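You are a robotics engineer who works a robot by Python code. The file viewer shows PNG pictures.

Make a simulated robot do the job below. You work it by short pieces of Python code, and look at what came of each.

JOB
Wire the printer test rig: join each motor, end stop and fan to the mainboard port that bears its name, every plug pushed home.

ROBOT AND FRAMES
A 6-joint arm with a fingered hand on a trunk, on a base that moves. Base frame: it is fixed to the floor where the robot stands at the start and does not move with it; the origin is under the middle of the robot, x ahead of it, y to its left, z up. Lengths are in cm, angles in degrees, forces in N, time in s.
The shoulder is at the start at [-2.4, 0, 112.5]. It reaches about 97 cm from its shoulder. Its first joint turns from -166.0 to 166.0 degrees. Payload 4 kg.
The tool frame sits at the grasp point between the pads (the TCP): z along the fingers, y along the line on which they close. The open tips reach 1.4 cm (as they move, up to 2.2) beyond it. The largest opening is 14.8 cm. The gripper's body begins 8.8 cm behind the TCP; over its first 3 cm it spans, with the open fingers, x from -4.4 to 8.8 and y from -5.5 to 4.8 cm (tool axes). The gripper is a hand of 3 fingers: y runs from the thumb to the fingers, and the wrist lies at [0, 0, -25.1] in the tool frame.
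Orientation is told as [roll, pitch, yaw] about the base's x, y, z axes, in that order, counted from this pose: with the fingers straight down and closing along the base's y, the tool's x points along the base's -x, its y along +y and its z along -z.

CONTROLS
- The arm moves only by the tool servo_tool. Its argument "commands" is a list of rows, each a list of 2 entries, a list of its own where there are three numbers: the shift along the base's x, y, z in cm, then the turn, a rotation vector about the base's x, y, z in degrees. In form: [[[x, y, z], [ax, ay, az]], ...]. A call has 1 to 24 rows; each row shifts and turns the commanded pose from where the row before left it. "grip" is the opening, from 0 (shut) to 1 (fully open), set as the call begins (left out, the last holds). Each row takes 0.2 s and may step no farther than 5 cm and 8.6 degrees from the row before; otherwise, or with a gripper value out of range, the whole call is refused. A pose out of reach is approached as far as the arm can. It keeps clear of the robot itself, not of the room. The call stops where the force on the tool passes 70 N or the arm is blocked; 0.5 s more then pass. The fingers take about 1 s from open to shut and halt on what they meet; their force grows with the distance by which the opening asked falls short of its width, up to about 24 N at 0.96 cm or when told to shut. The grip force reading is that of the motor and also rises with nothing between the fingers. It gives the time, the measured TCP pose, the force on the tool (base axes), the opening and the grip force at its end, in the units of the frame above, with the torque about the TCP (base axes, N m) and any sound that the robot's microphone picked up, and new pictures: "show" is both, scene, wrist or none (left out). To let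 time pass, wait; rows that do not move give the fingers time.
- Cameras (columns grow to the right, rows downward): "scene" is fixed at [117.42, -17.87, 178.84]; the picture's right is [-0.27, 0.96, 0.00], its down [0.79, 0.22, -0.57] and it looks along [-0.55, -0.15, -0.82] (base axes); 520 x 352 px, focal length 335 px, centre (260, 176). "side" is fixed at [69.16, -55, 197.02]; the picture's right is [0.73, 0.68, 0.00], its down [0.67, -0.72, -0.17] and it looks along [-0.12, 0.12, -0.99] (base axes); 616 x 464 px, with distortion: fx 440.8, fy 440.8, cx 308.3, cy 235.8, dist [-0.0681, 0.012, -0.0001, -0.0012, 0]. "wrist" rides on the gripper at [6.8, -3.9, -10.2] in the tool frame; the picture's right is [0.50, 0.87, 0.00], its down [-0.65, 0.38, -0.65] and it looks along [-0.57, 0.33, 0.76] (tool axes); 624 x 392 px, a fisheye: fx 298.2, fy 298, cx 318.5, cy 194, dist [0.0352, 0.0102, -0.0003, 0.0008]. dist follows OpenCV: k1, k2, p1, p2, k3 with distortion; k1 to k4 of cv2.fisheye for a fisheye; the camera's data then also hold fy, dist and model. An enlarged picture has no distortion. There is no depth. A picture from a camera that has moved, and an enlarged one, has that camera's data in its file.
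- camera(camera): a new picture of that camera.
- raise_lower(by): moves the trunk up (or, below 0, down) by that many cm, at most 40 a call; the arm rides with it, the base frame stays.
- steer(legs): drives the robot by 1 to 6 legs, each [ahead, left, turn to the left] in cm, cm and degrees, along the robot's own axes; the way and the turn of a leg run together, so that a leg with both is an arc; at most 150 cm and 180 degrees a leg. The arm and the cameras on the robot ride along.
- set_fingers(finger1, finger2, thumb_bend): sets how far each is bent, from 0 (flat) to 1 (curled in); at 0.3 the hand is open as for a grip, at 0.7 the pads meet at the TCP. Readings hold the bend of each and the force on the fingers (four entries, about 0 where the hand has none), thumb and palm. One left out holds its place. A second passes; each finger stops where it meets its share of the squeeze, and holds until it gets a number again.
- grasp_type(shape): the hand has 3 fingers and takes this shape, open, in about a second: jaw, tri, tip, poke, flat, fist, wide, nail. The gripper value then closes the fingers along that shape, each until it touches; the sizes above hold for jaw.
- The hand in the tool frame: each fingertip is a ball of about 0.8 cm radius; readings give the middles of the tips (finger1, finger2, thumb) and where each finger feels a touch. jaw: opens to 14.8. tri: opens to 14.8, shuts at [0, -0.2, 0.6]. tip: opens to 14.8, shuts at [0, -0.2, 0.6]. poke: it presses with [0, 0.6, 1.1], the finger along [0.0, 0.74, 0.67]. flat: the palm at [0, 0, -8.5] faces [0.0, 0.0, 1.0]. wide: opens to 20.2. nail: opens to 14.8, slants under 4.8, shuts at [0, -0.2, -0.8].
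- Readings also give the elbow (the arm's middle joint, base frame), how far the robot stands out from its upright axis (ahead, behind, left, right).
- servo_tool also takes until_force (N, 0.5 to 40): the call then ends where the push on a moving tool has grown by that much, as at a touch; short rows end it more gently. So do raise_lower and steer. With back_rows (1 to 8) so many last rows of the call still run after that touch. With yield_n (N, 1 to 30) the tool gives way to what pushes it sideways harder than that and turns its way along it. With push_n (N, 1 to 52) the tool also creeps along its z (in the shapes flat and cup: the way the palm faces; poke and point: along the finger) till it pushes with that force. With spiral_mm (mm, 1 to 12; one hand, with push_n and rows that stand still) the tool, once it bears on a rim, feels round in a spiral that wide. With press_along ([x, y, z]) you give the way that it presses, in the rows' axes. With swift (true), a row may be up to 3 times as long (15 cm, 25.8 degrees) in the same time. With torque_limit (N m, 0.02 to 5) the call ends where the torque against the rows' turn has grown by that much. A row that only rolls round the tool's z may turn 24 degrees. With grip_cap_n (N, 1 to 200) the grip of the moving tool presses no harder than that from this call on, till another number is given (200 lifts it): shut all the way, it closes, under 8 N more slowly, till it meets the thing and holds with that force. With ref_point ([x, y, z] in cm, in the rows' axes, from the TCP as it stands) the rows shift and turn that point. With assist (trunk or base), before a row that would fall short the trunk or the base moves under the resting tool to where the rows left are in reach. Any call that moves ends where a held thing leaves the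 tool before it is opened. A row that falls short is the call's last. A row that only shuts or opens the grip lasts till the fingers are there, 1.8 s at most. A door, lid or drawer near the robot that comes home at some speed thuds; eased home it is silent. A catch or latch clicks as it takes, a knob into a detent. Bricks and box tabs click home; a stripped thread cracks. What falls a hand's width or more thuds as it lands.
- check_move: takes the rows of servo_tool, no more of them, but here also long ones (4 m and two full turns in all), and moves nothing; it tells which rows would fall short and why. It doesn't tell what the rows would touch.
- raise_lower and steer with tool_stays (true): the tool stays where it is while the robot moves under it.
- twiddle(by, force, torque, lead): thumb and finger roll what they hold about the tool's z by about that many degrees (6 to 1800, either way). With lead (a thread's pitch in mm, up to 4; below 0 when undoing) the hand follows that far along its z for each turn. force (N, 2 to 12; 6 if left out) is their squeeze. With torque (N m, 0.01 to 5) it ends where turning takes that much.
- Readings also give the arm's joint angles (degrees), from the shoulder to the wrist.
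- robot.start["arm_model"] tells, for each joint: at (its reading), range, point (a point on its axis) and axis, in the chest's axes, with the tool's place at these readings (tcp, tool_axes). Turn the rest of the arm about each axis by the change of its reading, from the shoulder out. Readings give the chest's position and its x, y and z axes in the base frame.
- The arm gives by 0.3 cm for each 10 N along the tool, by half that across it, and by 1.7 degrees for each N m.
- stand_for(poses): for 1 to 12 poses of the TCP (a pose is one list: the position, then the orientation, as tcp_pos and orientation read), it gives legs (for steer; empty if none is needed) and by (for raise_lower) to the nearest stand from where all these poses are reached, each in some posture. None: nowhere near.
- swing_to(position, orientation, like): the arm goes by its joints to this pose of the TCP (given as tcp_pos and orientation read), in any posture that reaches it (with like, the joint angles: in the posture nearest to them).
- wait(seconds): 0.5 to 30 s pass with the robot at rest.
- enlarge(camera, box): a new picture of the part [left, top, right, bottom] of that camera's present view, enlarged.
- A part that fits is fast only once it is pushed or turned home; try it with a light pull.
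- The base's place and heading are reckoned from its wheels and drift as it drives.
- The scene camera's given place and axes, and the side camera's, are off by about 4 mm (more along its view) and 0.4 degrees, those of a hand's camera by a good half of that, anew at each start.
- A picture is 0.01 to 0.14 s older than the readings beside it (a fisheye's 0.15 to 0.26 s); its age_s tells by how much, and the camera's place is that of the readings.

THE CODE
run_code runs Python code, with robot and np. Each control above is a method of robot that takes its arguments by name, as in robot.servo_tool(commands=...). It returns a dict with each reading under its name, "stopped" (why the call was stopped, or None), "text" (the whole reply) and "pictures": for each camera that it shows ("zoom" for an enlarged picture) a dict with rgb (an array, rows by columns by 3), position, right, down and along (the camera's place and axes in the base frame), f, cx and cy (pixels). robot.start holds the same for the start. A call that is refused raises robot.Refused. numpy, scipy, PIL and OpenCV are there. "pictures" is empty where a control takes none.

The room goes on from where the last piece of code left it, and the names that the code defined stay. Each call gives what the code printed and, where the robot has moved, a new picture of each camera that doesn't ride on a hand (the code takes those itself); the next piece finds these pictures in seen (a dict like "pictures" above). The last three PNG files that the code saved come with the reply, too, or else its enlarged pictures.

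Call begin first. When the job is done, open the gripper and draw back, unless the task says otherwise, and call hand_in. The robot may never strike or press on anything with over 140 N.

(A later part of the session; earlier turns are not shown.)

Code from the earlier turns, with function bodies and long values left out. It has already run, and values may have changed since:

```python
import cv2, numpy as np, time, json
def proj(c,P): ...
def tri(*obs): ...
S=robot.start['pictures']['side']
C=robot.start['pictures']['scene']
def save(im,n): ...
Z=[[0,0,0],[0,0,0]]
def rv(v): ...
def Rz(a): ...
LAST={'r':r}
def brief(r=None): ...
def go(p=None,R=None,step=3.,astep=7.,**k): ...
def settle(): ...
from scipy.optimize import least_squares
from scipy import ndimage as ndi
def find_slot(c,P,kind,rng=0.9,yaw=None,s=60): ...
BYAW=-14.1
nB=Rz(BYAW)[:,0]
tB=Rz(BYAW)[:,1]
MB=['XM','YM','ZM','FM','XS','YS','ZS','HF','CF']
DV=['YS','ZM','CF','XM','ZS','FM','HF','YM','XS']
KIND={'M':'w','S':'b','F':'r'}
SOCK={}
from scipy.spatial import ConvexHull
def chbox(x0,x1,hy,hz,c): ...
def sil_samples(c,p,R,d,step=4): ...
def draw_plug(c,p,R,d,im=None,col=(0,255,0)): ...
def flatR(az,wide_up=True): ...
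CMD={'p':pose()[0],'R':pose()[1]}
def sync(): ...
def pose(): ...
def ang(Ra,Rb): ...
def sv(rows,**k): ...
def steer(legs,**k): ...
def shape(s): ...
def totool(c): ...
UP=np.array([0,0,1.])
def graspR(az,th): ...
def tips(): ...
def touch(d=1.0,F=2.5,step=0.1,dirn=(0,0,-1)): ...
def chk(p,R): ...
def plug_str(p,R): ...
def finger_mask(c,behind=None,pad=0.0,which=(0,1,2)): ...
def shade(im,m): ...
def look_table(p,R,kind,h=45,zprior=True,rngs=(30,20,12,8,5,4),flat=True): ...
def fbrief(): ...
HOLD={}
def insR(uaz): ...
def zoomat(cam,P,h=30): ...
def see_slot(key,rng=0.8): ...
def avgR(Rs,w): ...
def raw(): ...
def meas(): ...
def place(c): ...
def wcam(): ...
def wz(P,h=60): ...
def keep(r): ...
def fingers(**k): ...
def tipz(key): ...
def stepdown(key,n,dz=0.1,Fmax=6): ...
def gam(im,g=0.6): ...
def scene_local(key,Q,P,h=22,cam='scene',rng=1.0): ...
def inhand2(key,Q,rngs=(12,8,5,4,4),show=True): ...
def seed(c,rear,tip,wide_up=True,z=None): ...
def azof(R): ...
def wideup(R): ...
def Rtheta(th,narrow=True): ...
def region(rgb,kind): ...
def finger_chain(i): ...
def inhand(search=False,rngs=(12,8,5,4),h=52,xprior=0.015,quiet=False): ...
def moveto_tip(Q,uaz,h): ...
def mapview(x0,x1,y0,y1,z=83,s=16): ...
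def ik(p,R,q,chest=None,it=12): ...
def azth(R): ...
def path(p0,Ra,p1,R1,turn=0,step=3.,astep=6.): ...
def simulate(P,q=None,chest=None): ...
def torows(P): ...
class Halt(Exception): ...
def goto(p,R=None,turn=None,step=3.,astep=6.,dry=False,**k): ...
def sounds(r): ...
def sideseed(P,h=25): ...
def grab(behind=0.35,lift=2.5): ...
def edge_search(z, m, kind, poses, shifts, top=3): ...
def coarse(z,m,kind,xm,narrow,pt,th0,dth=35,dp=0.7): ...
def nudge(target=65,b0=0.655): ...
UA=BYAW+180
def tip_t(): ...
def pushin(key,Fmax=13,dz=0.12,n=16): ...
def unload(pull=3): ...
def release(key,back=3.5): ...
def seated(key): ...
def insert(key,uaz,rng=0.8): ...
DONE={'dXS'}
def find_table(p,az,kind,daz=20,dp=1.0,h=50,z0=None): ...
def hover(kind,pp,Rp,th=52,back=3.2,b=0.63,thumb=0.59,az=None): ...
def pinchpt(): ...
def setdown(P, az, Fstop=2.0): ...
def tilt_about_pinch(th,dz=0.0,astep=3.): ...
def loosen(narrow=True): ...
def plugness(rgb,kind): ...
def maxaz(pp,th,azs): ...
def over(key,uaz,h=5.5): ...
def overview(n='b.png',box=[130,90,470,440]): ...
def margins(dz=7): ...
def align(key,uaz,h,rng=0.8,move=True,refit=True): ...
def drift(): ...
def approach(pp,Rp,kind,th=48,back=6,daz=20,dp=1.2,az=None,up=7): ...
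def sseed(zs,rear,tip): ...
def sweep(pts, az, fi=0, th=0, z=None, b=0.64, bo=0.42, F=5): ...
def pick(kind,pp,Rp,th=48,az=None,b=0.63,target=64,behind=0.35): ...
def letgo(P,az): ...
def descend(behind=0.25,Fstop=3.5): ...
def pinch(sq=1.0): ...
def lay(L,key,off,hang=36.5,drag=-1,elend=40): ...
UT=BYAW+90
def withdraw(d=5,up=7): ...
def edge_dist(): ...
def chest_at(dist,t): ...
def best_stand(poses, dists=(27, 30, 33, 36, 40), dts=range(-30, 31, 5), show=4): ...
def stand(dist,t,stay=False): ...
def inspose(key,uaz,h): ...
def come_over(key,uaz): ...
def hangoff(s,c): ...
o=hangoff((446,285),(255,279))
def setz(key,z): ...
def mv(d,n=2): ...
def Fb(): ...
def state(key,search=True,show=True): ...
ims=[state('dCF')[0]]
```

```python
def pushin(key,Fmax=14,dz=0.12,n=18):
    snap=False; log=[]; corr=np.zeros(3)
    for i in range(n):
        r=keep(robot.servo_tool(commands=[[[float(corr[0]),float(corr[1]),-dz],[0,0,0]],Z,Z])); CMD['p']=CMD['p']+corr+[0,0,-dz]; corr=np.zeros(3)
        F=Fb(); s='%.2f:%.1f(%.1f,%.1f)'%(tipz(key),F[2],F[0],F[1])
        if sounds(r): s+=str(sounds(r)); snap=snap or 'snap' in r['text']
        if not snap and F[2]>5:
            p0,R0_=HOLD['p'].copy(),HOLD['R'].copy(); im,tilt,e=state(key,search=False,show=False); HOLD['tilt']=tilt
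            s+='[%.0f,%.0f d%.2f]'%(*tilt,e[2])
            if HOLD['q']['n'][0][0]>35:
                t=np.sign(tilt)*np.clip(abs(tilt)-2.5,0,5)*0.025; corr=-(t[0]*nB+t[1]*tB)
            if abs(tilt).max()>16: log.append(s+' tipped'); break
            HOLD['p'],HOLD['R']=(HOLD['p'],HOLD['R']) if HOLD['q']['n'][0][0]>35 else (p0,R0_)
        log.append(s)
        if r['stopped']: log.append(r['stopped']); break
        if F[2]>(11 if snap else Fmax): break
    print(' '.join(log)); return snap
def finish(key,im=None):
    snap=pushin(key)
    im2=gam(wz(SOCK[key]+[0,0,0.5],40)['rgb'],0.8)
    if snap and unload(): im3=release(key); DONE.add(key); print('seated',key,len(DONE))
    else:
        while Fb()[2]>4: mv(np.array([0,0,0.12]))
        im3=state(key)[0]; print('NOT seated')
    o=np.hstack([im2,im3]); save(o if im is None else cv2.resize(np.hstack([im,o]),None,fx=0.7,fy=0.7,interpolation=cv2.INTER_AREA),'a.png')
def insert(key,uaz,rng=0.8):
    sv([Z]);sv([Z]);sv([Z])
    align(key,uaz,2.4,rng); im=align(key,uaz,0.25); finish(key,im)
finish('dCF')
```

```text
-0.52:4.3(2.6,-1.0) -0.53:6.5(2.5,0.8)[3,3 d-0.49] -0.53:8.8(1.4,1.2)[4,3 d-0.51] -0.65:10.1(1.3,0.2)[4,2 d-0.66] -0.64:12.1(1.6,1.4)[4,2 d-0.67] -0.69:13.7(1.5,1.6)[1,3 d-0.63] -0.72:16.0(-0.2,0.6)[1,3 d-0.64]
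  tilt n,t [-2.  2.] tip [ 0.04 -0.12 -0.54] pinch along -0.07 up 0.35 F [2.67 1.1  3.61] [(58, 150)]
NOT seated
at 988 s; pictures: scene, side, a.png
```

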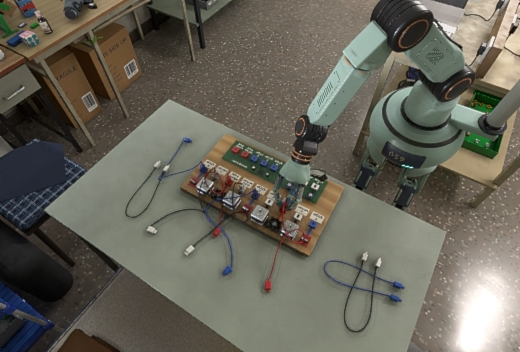

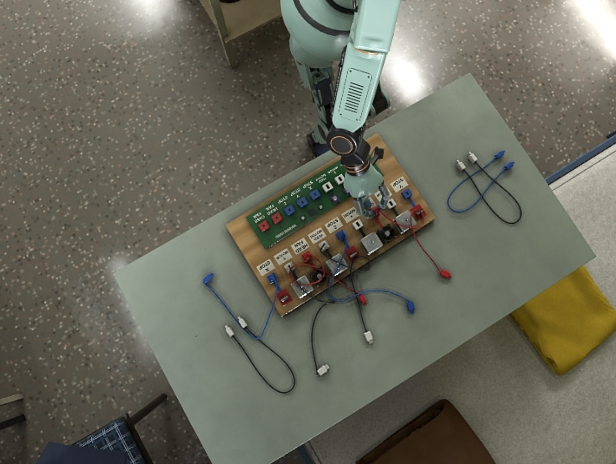

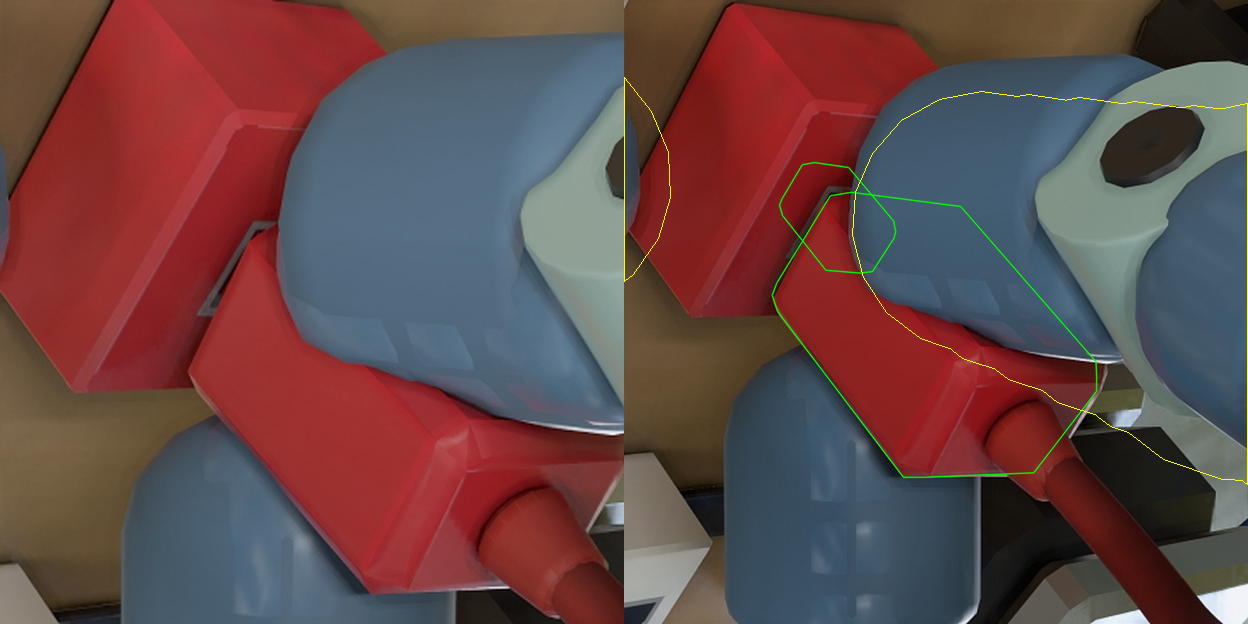

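```python
fbrief()
s0=gam(zoomat('scene',SOCK['dCF']+[0,0,1],12)['rgb']); z0=gam(wz(SOCK['dCF'],25)['rgb'])
for i in range(9):
    mv(np.array([0,0,0.15])); print('%.2f'%tipz('dCF'),Fb(),end=' | ')
print(); go(pose()[0]+[0,0,2.2],step=0.7); settle(); sv([Z]); sv([Z]); fbrief()
im=inhand(True); Q,sc,im2=see_slot('dCF'); print(Q,sc)
pt,Rt,im3=inhand2('dCF',Q)
save(np.vstack([np.hstack([z0,cv2.resize(s0,(922,624))[:,150:774]]),np.hstack([im,im2]),im3]),'a.png')
```

```text
bend [0.68, 0.7, 0.6] tips [[1.22, 0.38, 0.62], [-0.73, 0.45, 0.45], [-0.01, -2.59, 0.53]] ff [9.1, 8.6, 0.0, 0.1, 4.6, 0.0] touch [[0.88, 0.46, 0.84], [-0.28, 0.51, 0.56], [-0.49, -2.77, 1.47]] F [3.4, 0.2, 3.9]
-0.57 [ 3.3  -0.47  0.52] | -0.55 [ 2.28  0.43 -1.69] | -0.41 [ 2.59  0.41 -3.86] | -0.12 [ 1.51  0.95 -0.5 ] | 0.13 [0.23 0.27 0.19] | 0.27 [-0.14  0.35 -0.07] | 0.33 [-0.09  0.42  0.22] | 0.54 [0.16 0.18 0.05] | 0.67 [ 0.15 -0.06  0.13] | 
bend [0.69, 0.7, 0.6] tips [[1.07, 0.22, 0.5], [-0.88, 0.47, 0.57], [0.01, -2.6, 0.53]] ff [8.9, 8.8, 0.1, 0.0, 0.1, 0.0] touch [[0.86, 0.31, 0.84], [-0.37, 0.36, 0.59], None] F [0.0, -0.1, 0.3]
inhand p [0.19 0.48 0.55] xm 0.20 theta 58.2 ax -6.6 roll -1.5 pinch along 0.07 up 0.12 {'n': [(82, 147)], 'rms': 0.012}
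[ 64.77 -26.01  85.03] 0.8625321984291077
2view p [0.17 0.49 0.57] theta 58.2 ax -6.5 roll -1.4 {'n': [(82, 148), (47, 120)], 'rms': 0.012} scene off [ 0.32 -1.08  0.  ] 0.65
at 997 s; pictures: scene, side, a.png
```

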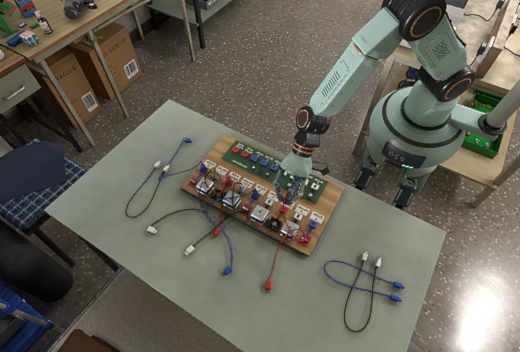

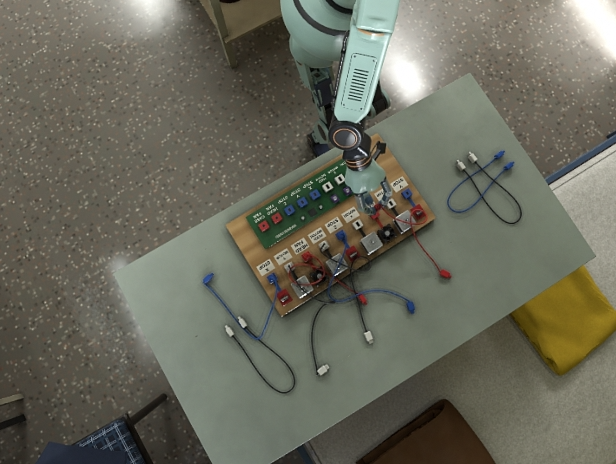

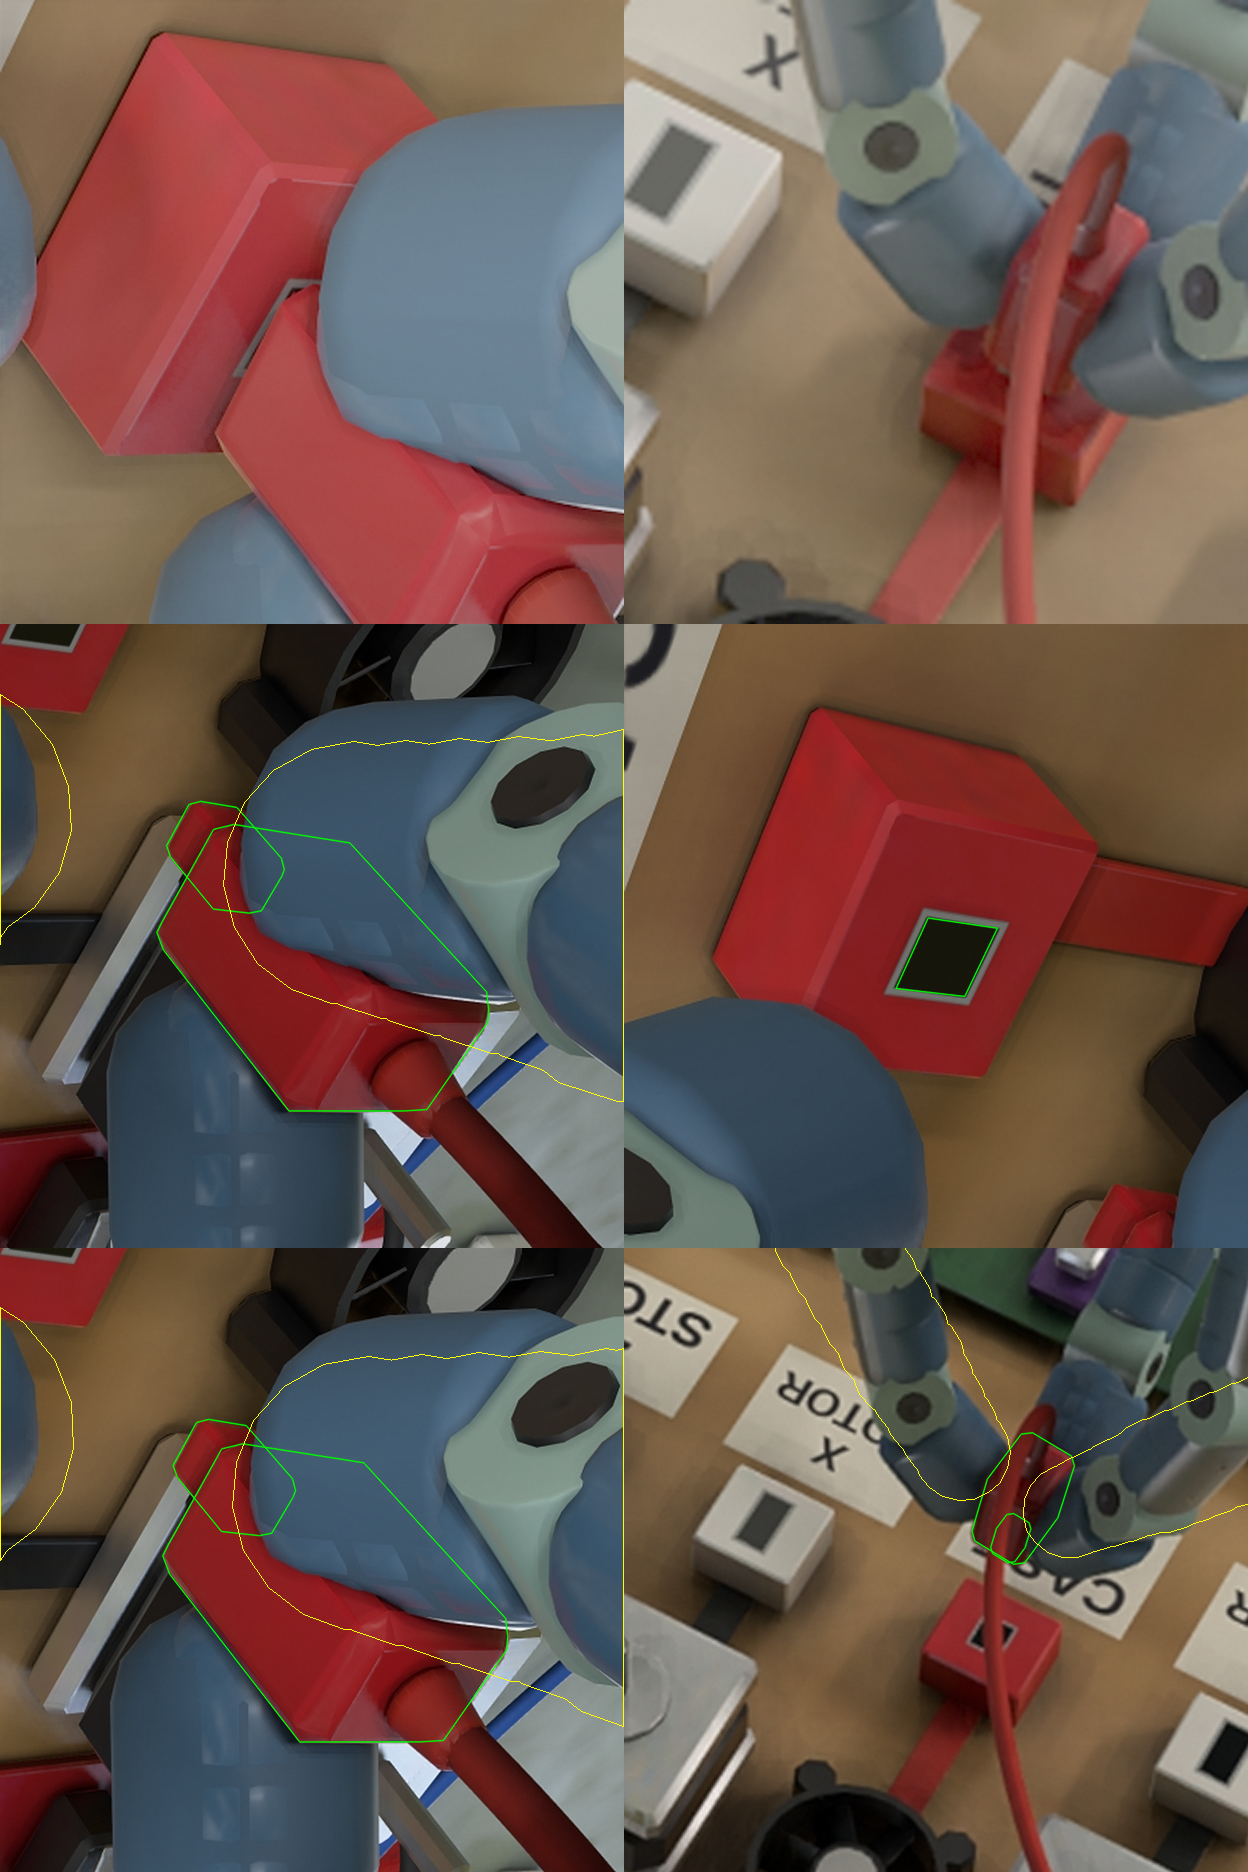

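```python
align('dCF',UA,2.4); im=align('dCF',UA,1.0)
fingers(thumb_bend=0.63); fbrief(); go(pose()[0]-[0,0,0.75],step=0.4); settle()
finish('dCF',im); fbrief()
```

```text
inhand p [0.19 0.48 0.55] xm 0.20 theta 58.1 ax -6.6 roll -1.5 pinch along 0.08 up 0.12 {'n': [(82, 147)], 'rms': 0.012}
slot [ 64.77 -26.01  85.03] 0.86 moved [-0.07  0.03] tip-slot n,t,z [-0.25 -0.03  2.93] axis [ 0.05 -0.09 -0.99]
inhand p [0.19 0.49 0.55] xm 0.20 theta 57.9 ax -6.4 roll -1.9 pinch along 0.08 up 0.13 {'n': [(82, 146)], 'rms': 0.012}
slot [ 64.82 -26.11  85.03] 0.84 moved [ 0.05 -0.1 ] tip-slot n,t,z [-0.02 -0.04  2.4 ] axis [-0.  0. -1.]
bend [0.69, 0.7, 0.63] tips [[1.07, 0.22, 0.5], [-0.88, 0.47, 0.57], [0.01, -2.09, 0.58]] ff [8.8, 8.7, 0.0, 0.1, 0.0, 0.0] touch [[0.85, 0.28, 0.77], [-0.4, 0.42, 0.61], None] F [0.1, -0.2, 0.2]
0.21:0.1(-0.3,0.2) 0.07:-0.3(-0.2,-0.4) -0.14:0.7(0.1,-0.2) -0.10:1.6(0.4,-0.2) -0.30:3.6(1.1,0.2) -0.34:4.5(0.1,-0.8) -0.33:5.8(0.1,-0.1)[-3,2 d-0.27] -0.42:7.2(0.8,0.3)[-4,2 d-0.32] -0.43:8.6(-0.5,-0.4)[-4,4 d-0.37] -0.45:8.7(-0.7,-0.6)[-4,4 d-0.40] -0.55:7.0(-1.4,0.4)[-7,5 d-0.52] -0.74:7.8(-2.4,1.5)['heard: snap'] -0.76:9.4(-2.6,1.6) -0.79:11.8(-2.2,0.8)
pull 9.4 4.1 2.7 0.4 -0.1 -1.9 -4.4
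seated dCF 6
bend [0.63, 0.63, 0.63] tips [[1.86, 1.07, 0.54], [-1.94, 1.03, 0.56], [0.01, -2.09, 0.58]] ff [0.0, 0.0, 0.0, 0.0, 0.0, 0.0] touch None F [0.0, 1.4, -0.3]
at 1022 s; pictures: scene, side, a.png
```

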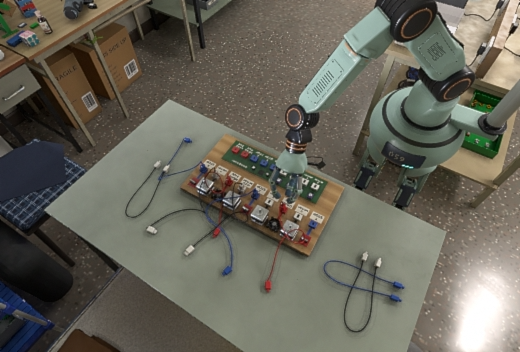

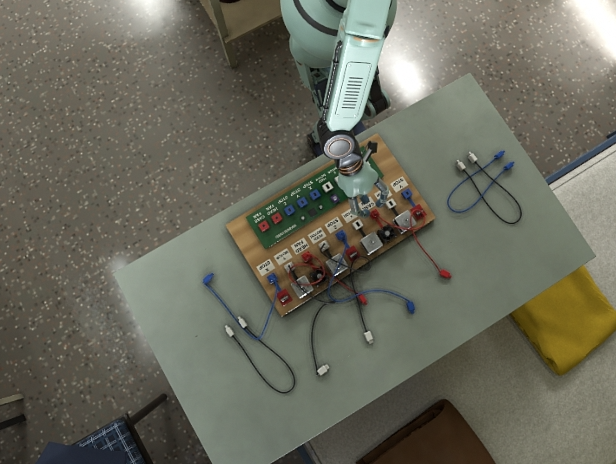

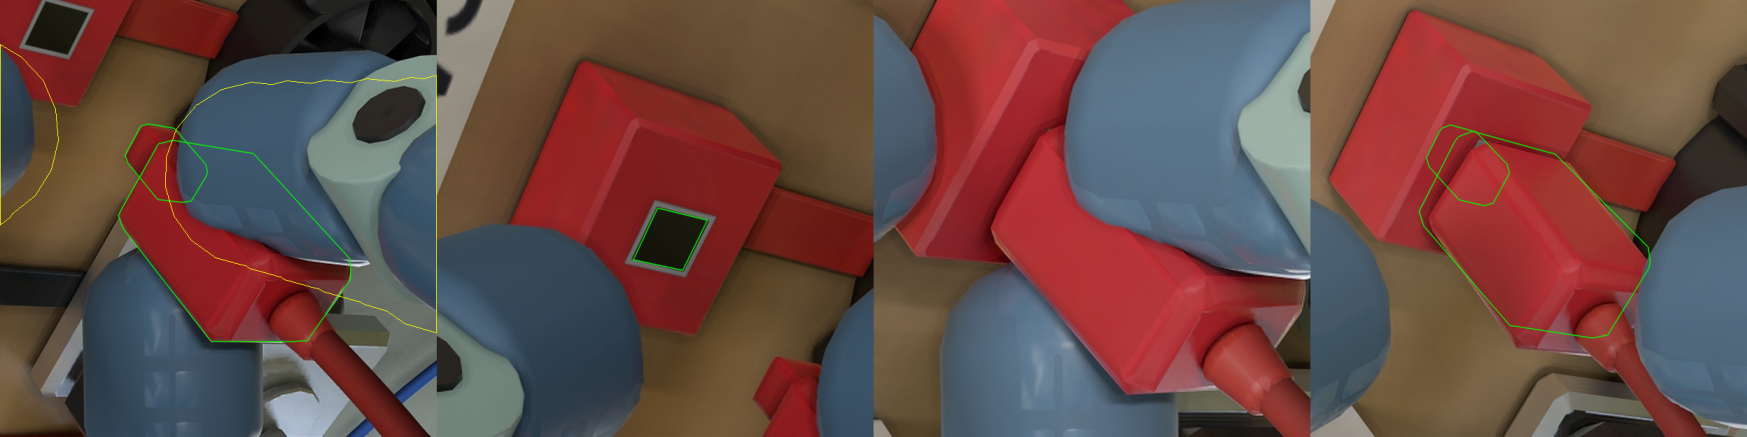

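```python
z=wz(SOCK['dCF']+[0,0,0.7],32); a=gam(z['rgb'],0.7)
goto(pose()[0]+[-1.5,0.4,1.5],step=1); goto(SOCK['dCF']-nB*3.5+[0,0,4],graspR(UA,-55),step=1); settle(); brief()
z=wz(SOCK['dCF']+[0,0,0.7],32); b=gam(z['rgb'],0.7)
save(np.hstack([a,b]),'a.png')
save(np.hstack([gam(zoomat('scene',SOCK[k]+[0,0,1],10)['rgb'],0.7)[:,90:430] for k in ('dXS','dYM','dHF','dZS','dCF')]),'b.png')
```

```text
t 1024.8 p [61.33, -25.32, 89.05] o [54.6, 0.0, -103.9] F [0.3, -0.3, 0.1] T [-0.01, 0.06, 0.01] w 2.2 ff 0.0 q [44.0, 38.6, 0.0, 125.5, 126.2, 52.0, -165.9]   []
at 1025 s; pictures: scene, side, a.png, b.png
```

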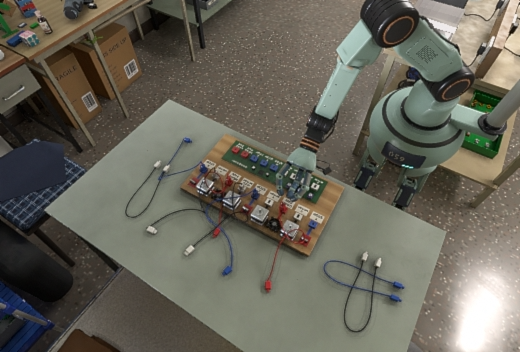

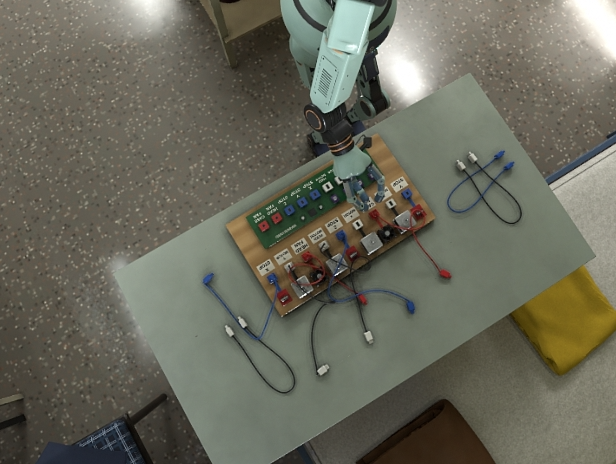

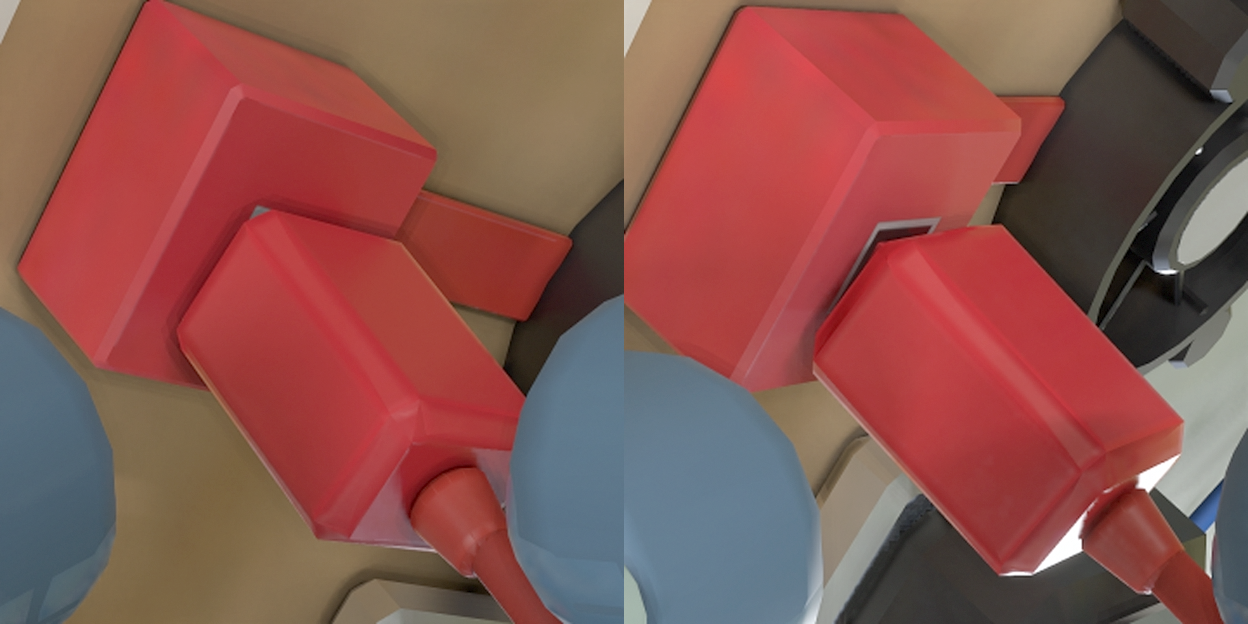

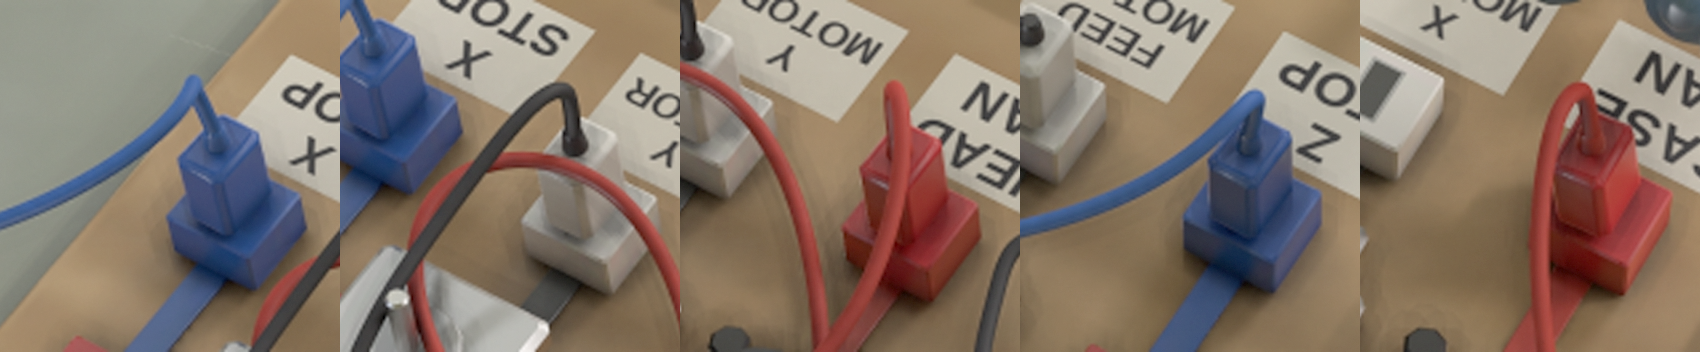

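```python
def plug_parts(d):
    L,W,H,c,l,w,h,c2=d[:8]
    if len(d)>8: return [chbox(-L/2-d[8],L/2-d[8],W/2,H/2,c),chbox(L/2,L/2+l,w/2,h/2,c2)]
    return [chbox(-L/2,L/2,W/2,H/2,c),chbox(L/2-c2,L/2+l,w/2,h/2,c2)]
def edges(c,F,V,S_,rg):
    ppc=c['f']/np.linalg.norm(V.mean(0)-c['position'])
    q=np.array([s[4] for s in S_]); n=np.array([s[5] for s in S_]); rr=max(3,rg*ppc/80); ts=np.arange(-rr,rr+.01,0.5); X=q[:,None]+ts[None,:,None]*n[:,None]
    f=lambda X:ndi.map_coordinates(F,[X[...,1],X[...,0]],order=1,mode='nearest')
    gr=f(X-1.2*n[:,None])-f(X+1.2*n[:,None]); j=(gr*np.exp(-0.5*(ts/rr)**2)).argmax(1); I=np.arange(len(q)); g=gr[I,j]
    wg=np.where(abs(ts[None]-ts[j][:,None])<=1.5,np.clip(gr,0,None)**2,0)+1e-9; T=q+((wg*ts).sum(1)/wg.sum(1))[:,None]*n
    return T,n,(g>0.12)&(T[:,0]>2)&(T[:,1]>2)&(T[:,0]<F.shape[1]-3)&(T[:,1]<F.shape[0]-3),ppc
def hull_samples(c,Vs,step=4):
    uvs=[proj(c,V) for V in Vs]; hs=[ConvexHull(u) for u in uvs]; out=[]
    for k in range(len(Vs)):
        idx=hs[k].vertices
        for a,b in zip(idx,np.roll(idx,-1)):
            A,B=uvs[k][a],uvs[k][b]; ln=np.linalg.norm(B-A)
            if ln<3: continue
            n=np.array([(B-A)[1],-(B-A)[0]])/ln; m=max(1,int(ln/step))
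            for t in (np.arange(m)+0.5)/m:
                q=A+t*(B-A)
                if any((hs[o].equations[:,:2]@q+hs[o].equations[:,2]).max()<2 for o in range(len(Vs)) if o!=k): continue
                out.append((k,a,b,t,q,n))
    return out
def fit_model(cams,model,x0,sig,kind,masks=None,rngs=(20,12,8,5,4)):
    x0=np.array(x0,float); x=x0.copy(); Fs=[plugness(c['rgb'],kind) for c in cams]
    for rg in rngs:
        data=[]
        for ci,(c,F) in enumerate(zip(cams,Fs)):
            Vs=model(x,ci); S_=hull_samples(c,Vs); T,n,ok,ppc=edges(c,F,np.vstack(Vs),S_,rg)
            if masks is not None: ok&=ndi.map_coordinates(masks[ci].astype(np.float32),[T[:,1],T[:,0]],order=0,mode='nearest')<0.5
            data.append((np.array([s[:4] for s in S_])[ok],T[ok],n[ok],ppc,len(S_)))
        def res(x):
            out=[(x-x0)/sig]
            for ci,(S_,T,n,ppc,_) in enumerate(data):
                uv=proj(cams[ci],np.vstack(model(x,ci))); a=(S_[:,0]*24+S_[:,1]).astype(int); b=(S_[:,0]*24+S_[:,2]).astype(int)
                e=((uv[a]+(uv[b]-uv[a])*S_[:,3:4]-T)*n).sum(1)/ppc/0.02; s0=max(1,rg/4); out.append(np.sign(e)*s0*np.sqrt(np.log1p((e/s0)**2)))
            return np.concatenate(out)
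        s=least_squares(res,x,max_nfev=25); x=s.x
    ims=[]
    for ci,c in enumerate(cams):
        im=gam(c['rgb'],0.75)
        for V in model(x,ci):
            uv=proj(c,V); cv2.polylines(im,[(uv[ConvexHull(uv).vertices]*16).astype(np.int32)],True,(0,255,0),1,cv2.LINE_AA,4)
        ims.append(im)
    return x,[(len(d[0]),d[4]) for d in data],round(float(np.sqrt(np.mean(s.fun**2))*0.02),3),ims
RS=np.c_[-UP,tB,np.cross(-UP,tB)]
def sockV(Q,dn,dt,h,c=0.06): return Q+chbox(0,h,dt/2,dn/2,c)@RS.T
fingers(finger1=0.5,finger2=0.5,thumb_bend=0.5); fingers(finger1=0.5,finger2=0.5,thumb_bend=0.5)
goto(pose()[0]+[-2,0,6],graspR(UA,-25)); SD={}; allims=[]
for key in ('dZM','dYS','mHF'):
    cams=[];Qs=[]
    for az,th in ((UA,-20),(UA-60,-15)):
        R=graspR(az,th); goto(SOCK[key]+[0,0,4]-R[:,2]*4,R); settle(); z=wz(SOCK[key]-[0,0,0.5],34); cams.append(z); Qs.append(find_slot(z,SOCK[key],KIND[key[2]],rng=1.2)[0])
    x,n,rms,ims=fit_model(cams,lambda x,ci:[sockV(Qs[ci],*x)],[2.2,2.1,1.35,0.06],[1,1,1,0.03],KIND[key[2]],masks=[finger_mask(c) for c in cams])
    print(key,x,n,rms,Qs[0]-SOCK[key],Qs[1]-SOCK[key]); SD[KIND[key[2]]]=x; allims.append(np.vstack(ims))
    goto(pose()[0]+[0,0,5])
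save(cv2.resize(np.hstack(allims),None,fx=0.7,fy=0.7,interpolation=cv2.INTER_AREA),'a.png')
```

```text
dZM [1.99 2.2  1.36 0.07] [(284, 284), (280, 280)] 0.012 [0.12 0.04 0.  ] [0.01 0.08 0.  ]
dYS [1.98 2.18 1.37 0.07] [(247, 282), (257, 280)] 0.012 [ 0.22 -0.01  0.  ] [0.12 0.   0.  ]
mHF [1.99 2.2  1.35 0.09] [(289, 289), (278, 278)] 0.011 [-0.37  0.41  0.  ] [-0.38  0.36  0.  ]
at 1048 s; pictures: scene, side, a.png
```

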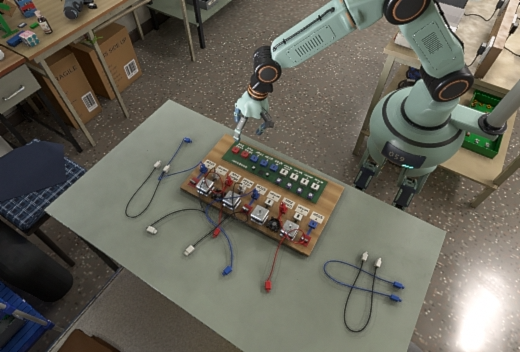

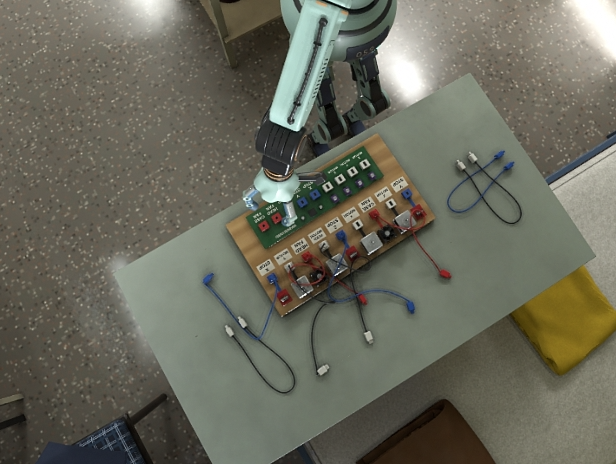

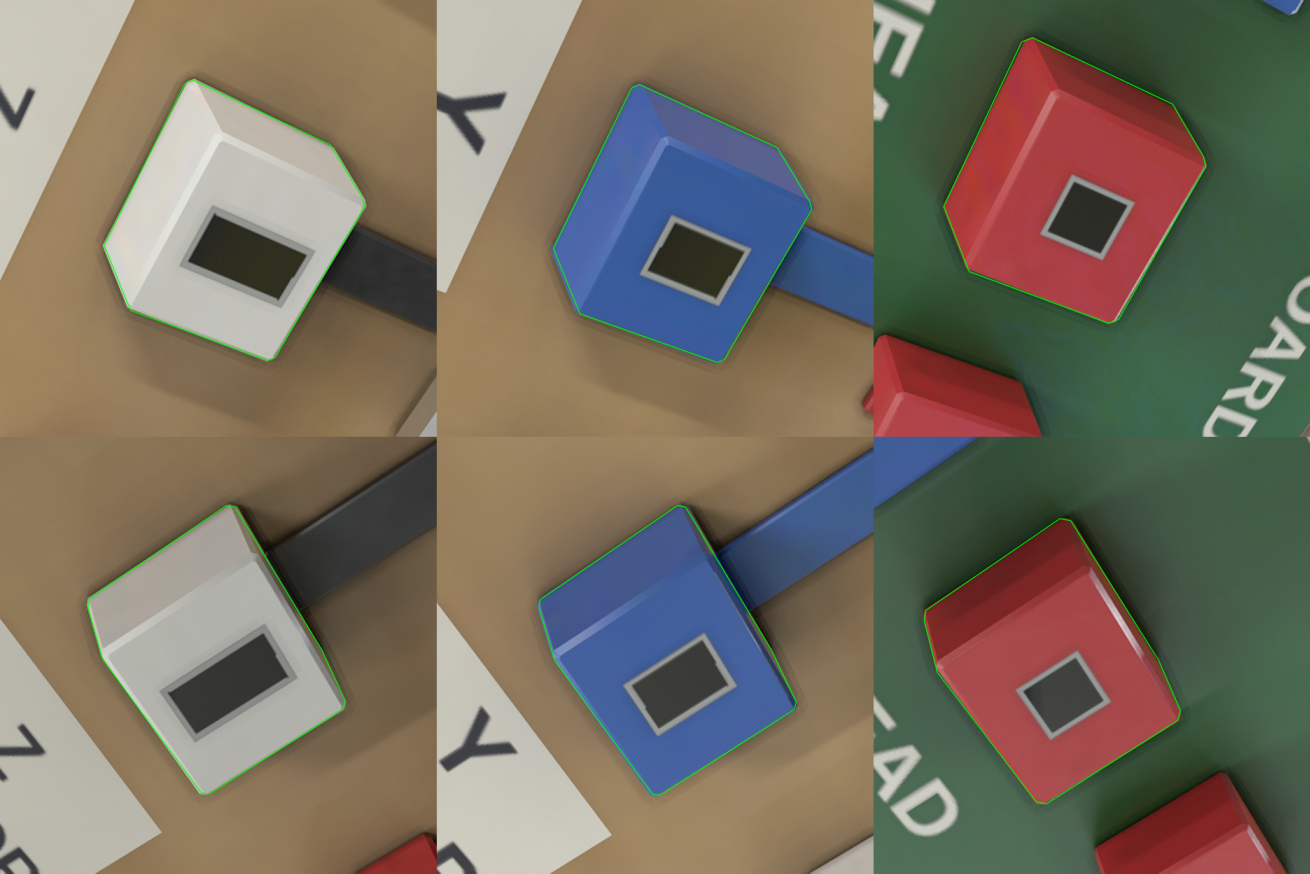

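```python
IDEAL={**{'m'+n:np.array([0,3.88*(4-i)]) for i,n in enumerate(MB)},**{'d'+n:np.array([12.5,5.2*(4-i)]) for i,n in enumerate(DV)}}
def set_board(obs):
    global BYAW,nB,tB,UA,UT,RS
    A=np.array([IDEAL[k] for k in obs]); B=np.array([v[:2] for v in obs.values()]); a=A-A.mean(0); b=B-B.mean(0)
    BYAW=float(np.degrees(np.arctan2((a[:,0]*b[:,1]-a[:,1]*b[:,0]).sum(),(a*b).sum()))); M=Rz(BYAW)[:2,:2]; o=B.mean(0)-M@A.mean(0)
    nB=Rz(BYAW)[:,0]; tB=Rz(BYAW)[:,1]; UA=BYAW+180; UT=BYAW+90; RS=np.c_[-UP,tB,np.cross(-UP,tB)]
    for k in SOCK: SOCK[k][:2]=o+M@IDEAL[k]
    print('board yaw %.2f'%BYAW,'residuals',(B-A@M.T-o).round(2).tolist())
set_board({'dZM':SOCK['dZM']+[0.07,0.06,0],'dYS':SOCK['dYS']+[0.17,0,0],'mHF':SOCK['mHF']+[-0.37,0.39,0]})
GAP={}
def gauge(key,h=40):
    Q=SOCK[key]; kind=KIND[key[2]]; z=wz(Q+[0,0,0.5],h); m=finger_mask(z,np.linalg.norm(Q-z['position'])+0.5,pad=0.1)
    def model(x,ci):
        q=Q+x[:3]; Rp=rv(x[4]*tB-x[5]*nB)@RS; tip=q+[0,0,x[3]-0.8]+x[6]*nB+x[7]*tB
        return [sockV(q,2.0,2.2,1.36,0.07),tip+(chbox(-3.0,-0.8,0.6,0.8,0.155))@Rp.T]
    # coarse shift first
    F=cv2.GaussianBlur(plugness(z['rgb'],kind),(0,0),2.5); gy,gx=np.gradient(F); gx*=6*(1-m); gy*=6*(1-m)
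    S_=hull_samples(z,model(np.zeros(8),0)); q=np.array([s[4] for s in S_]); n=np.array([s[5] for s in S_]); g=np.arange(-0.9,0.91,0.04)
    sh=np.array([[a,b,0] for a in g for b in g]); X=q[None]+(proj(z,Q+sh)-proj(z,[Q]))[:,None]
    u=np.clip(X[...,0].round().astype(int),0,623); v=np.clip(X[...,1].round().astype(int),0,F.shape[0]-1)
    sc=np.clip(-(gx[v,u]*n[:,0]+gy[v,u]*n[:,1])-2*abs(gx[v,u]*n[:,1]-gy[v,u]*n[:,0]),0,0.45).sum(1)
    x,n,rms,ims=fit_model([z],model,np.r_[sh[sc.argmax()],np.zeros(5)],[0.5,0.5,0.1,0.5,4,4,0.01,0.01],kind,masks=[m],rngs=(16,12,8,5,4))
    GAP[key]=x[3]; print(key,'gap %.2f tilt %.1f %.1f'%tuple(x[3:6]),'shift',x[:3],n,rms)
    cv2.putText(ims[0],'%s gap %.2f'%(key,x[3]),(10,30),0,0.9,(255,255,0),2); return x,ims[0]
def inspect(keys,lean=25,side=0):
    ims=[]
    for key in keys:
        R=graspR(UA+side,-lean); goto(SOCK[key]+[0,0,3.2]-R[:,2]*4.0,R,until_force=4); settle(); ims.append(gauge(key)[1])
    while len(ims)%3: ims.append(ims[0]*0)
    save(cv2.resize(np.vstack([np.hstack(ims[i:i+3]) for i in range(0,len(ims),3)]),None,fx=0.8,fy=0.8,interpolation=cv2.INTER_AREA),'a.png')
fingers(finger1=0.56,finger2=0.56,thumb_bend=0.56)
stand(30,2)
inspect(['dXS','dYM','dHF','dFM','dZS','dCF'])
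```

```text
board yaw -15.63 residuals [[0.01, 0.01], [-0.02, -0.02], [0.01, 0.01]]
base [17.63, -2.7, -16.1] None
stand [29.9  2.3]
dXS gap -0.13 tilt 2.9 -1.2 shift [ 0.16 -0.11 -0.07] [(310, 319)] 0.01
dYM gap 0.07 tilt -1.1 0.2 shift [ 0.16 -0.08 -0.02] [(301, 321)] 0.009
dHF gap -0.01 tilt 0.3 -0.6 shift [ 0.05 -0.02  0.2 ] [(292, 326)] 0.009
dFM gap 0.02 tilt -1.1 0.4 shift [ 0.08 -0.12  0.01] [(317, 324)] 0.008
dZS gap -0.14 tilt 3.1 -2.1 shift [ 0.13 -0.12 -0.1 ] [(298, 320)] 0.009
dCF gap 0.11 tilt 2.3 -5.5 shift [ 0.04 -0.08  0.16] [(304, 341)] 0.008
at 1076 s; pictures: scene, side, a.png
```

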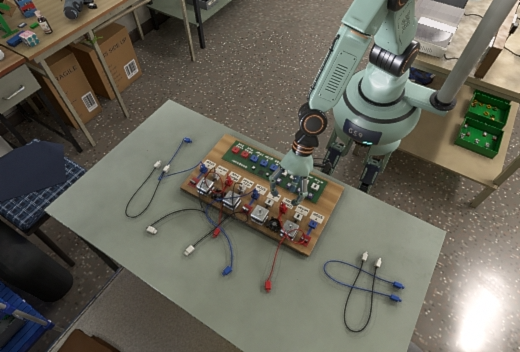

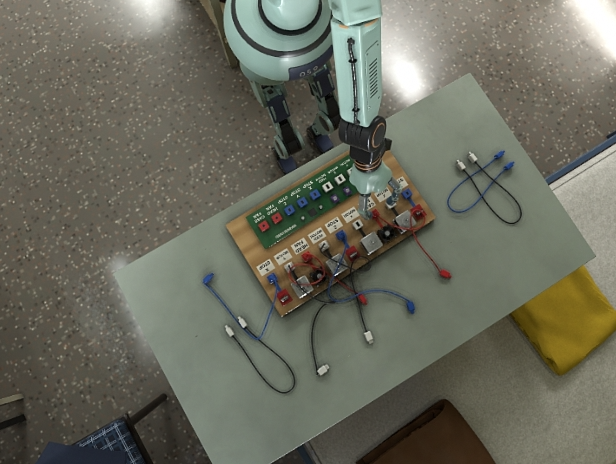

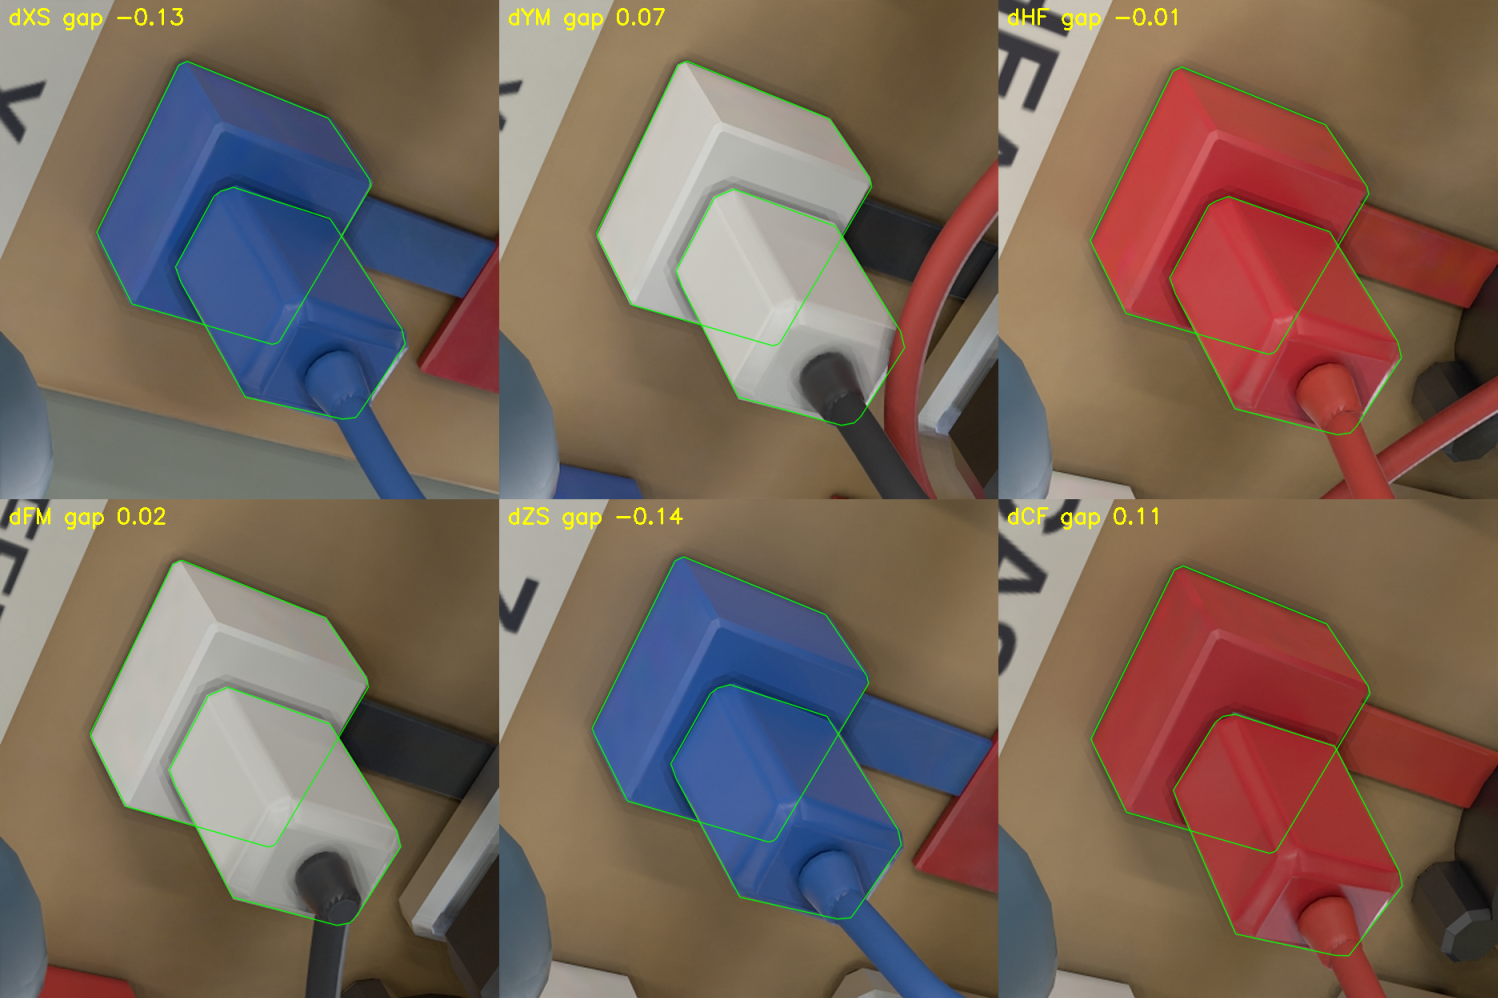

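```python
def press(key,x,uaz=None,lean=22,F=14,narrow=True):
    uaz=UA if uaz is None else uaz; q=SOCK[key]+[x[0],x[1],0]; R=graspR(uaz,-lean); b=0.63 if narrow else 0.616
    fingers(finger1=b,finger2=b,thumb_bend=0.6); fingers(finger1=b,finger2=b,thumb_bend=0.6)
    Pn=np.array([0,0.45 if narrow else 0.6,0.55]); tg=q+[0,0,1.55+max(x[3],0)]-R@Pn
    goto(tg-R[:,2]*3.5,R,step=1.5,until_force=4); goto(tg,R,step=0.5,until_force=4); settle()
    fingers(finger1=0.74,finger2=0.74); fingers(finger1=1,finger2=1); settle(); fbrief(); print(Fb())
    Rt=R.T@(RS if (RS[:,2]@nB)>0 else RS); HOLD.update(kind=KIND[key[2]],p=R.T@(q+[0,0,1.1+max(x[3],0)]-meas()[0]),R=Rt)
    z0=raw()[0][2]; log=[]
    for i in range(10):
        f=Fb(); c=np.clip(0.03*(f[0]*nB+f[1]*tB),-0.05,0.05)
        r=mv(c+[0,0,-0.12]); log.append('%.2f:%.1f(%.1f,%.1f)'%(raw()[0][2]-z0,Fb()[2],Fb()[0],Fb()[1]))
        if Fb()[2]>F: break
    print(' '.join(log))
    while Fb()[2]>3: mv(np.array([0,0,0.15]))
    sync(); release(key)
x,im=gauge('dCF'); press('dCF',x)
fingers(finger1=0.56,finger2=0.56,thumb_bend=0.56); inspect(['dCF'])
```

```text
dCF gap 0.14 tilt 1.7 -5.0 shift [ 0.04 -0.09  0.14] [(304, 342)] 0.008
bend [0.69, 0.69, 0.61] tips [[1.13, 0.15, 0.49], [-1.13, 0.26, 0.5], [0.05, -2.61, 0.62]] ff [9.6, 9.5, 0.0, 0.1, 0.0, 0.0] touch [[0.6, 0.17, 0.52], [-0.53, 0.28, 0.46], None] F [2.5, -1.1, 1.6]
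[ 2.75 -0.38  1.68]
-0.01:2.5(2.9,0.6) -0.14:4.5(1.6,0.2) -0.03:7.4(1.5,0.1) -0.09:8.7(1.7,0.4) -0.13:9.8(1.5,1.1) -0.20:11.4(1.7,0.5) -0.26:13.9(2.1,1.3) -0.29:15.2(1.6,1.3)
dCF gap -0.03 tilt -0.7 0.5 shift [ 0.04 -0.02  0.21] [(290, 324)] 0.009
at 1100 s; pictures: scene, side, a.png
```

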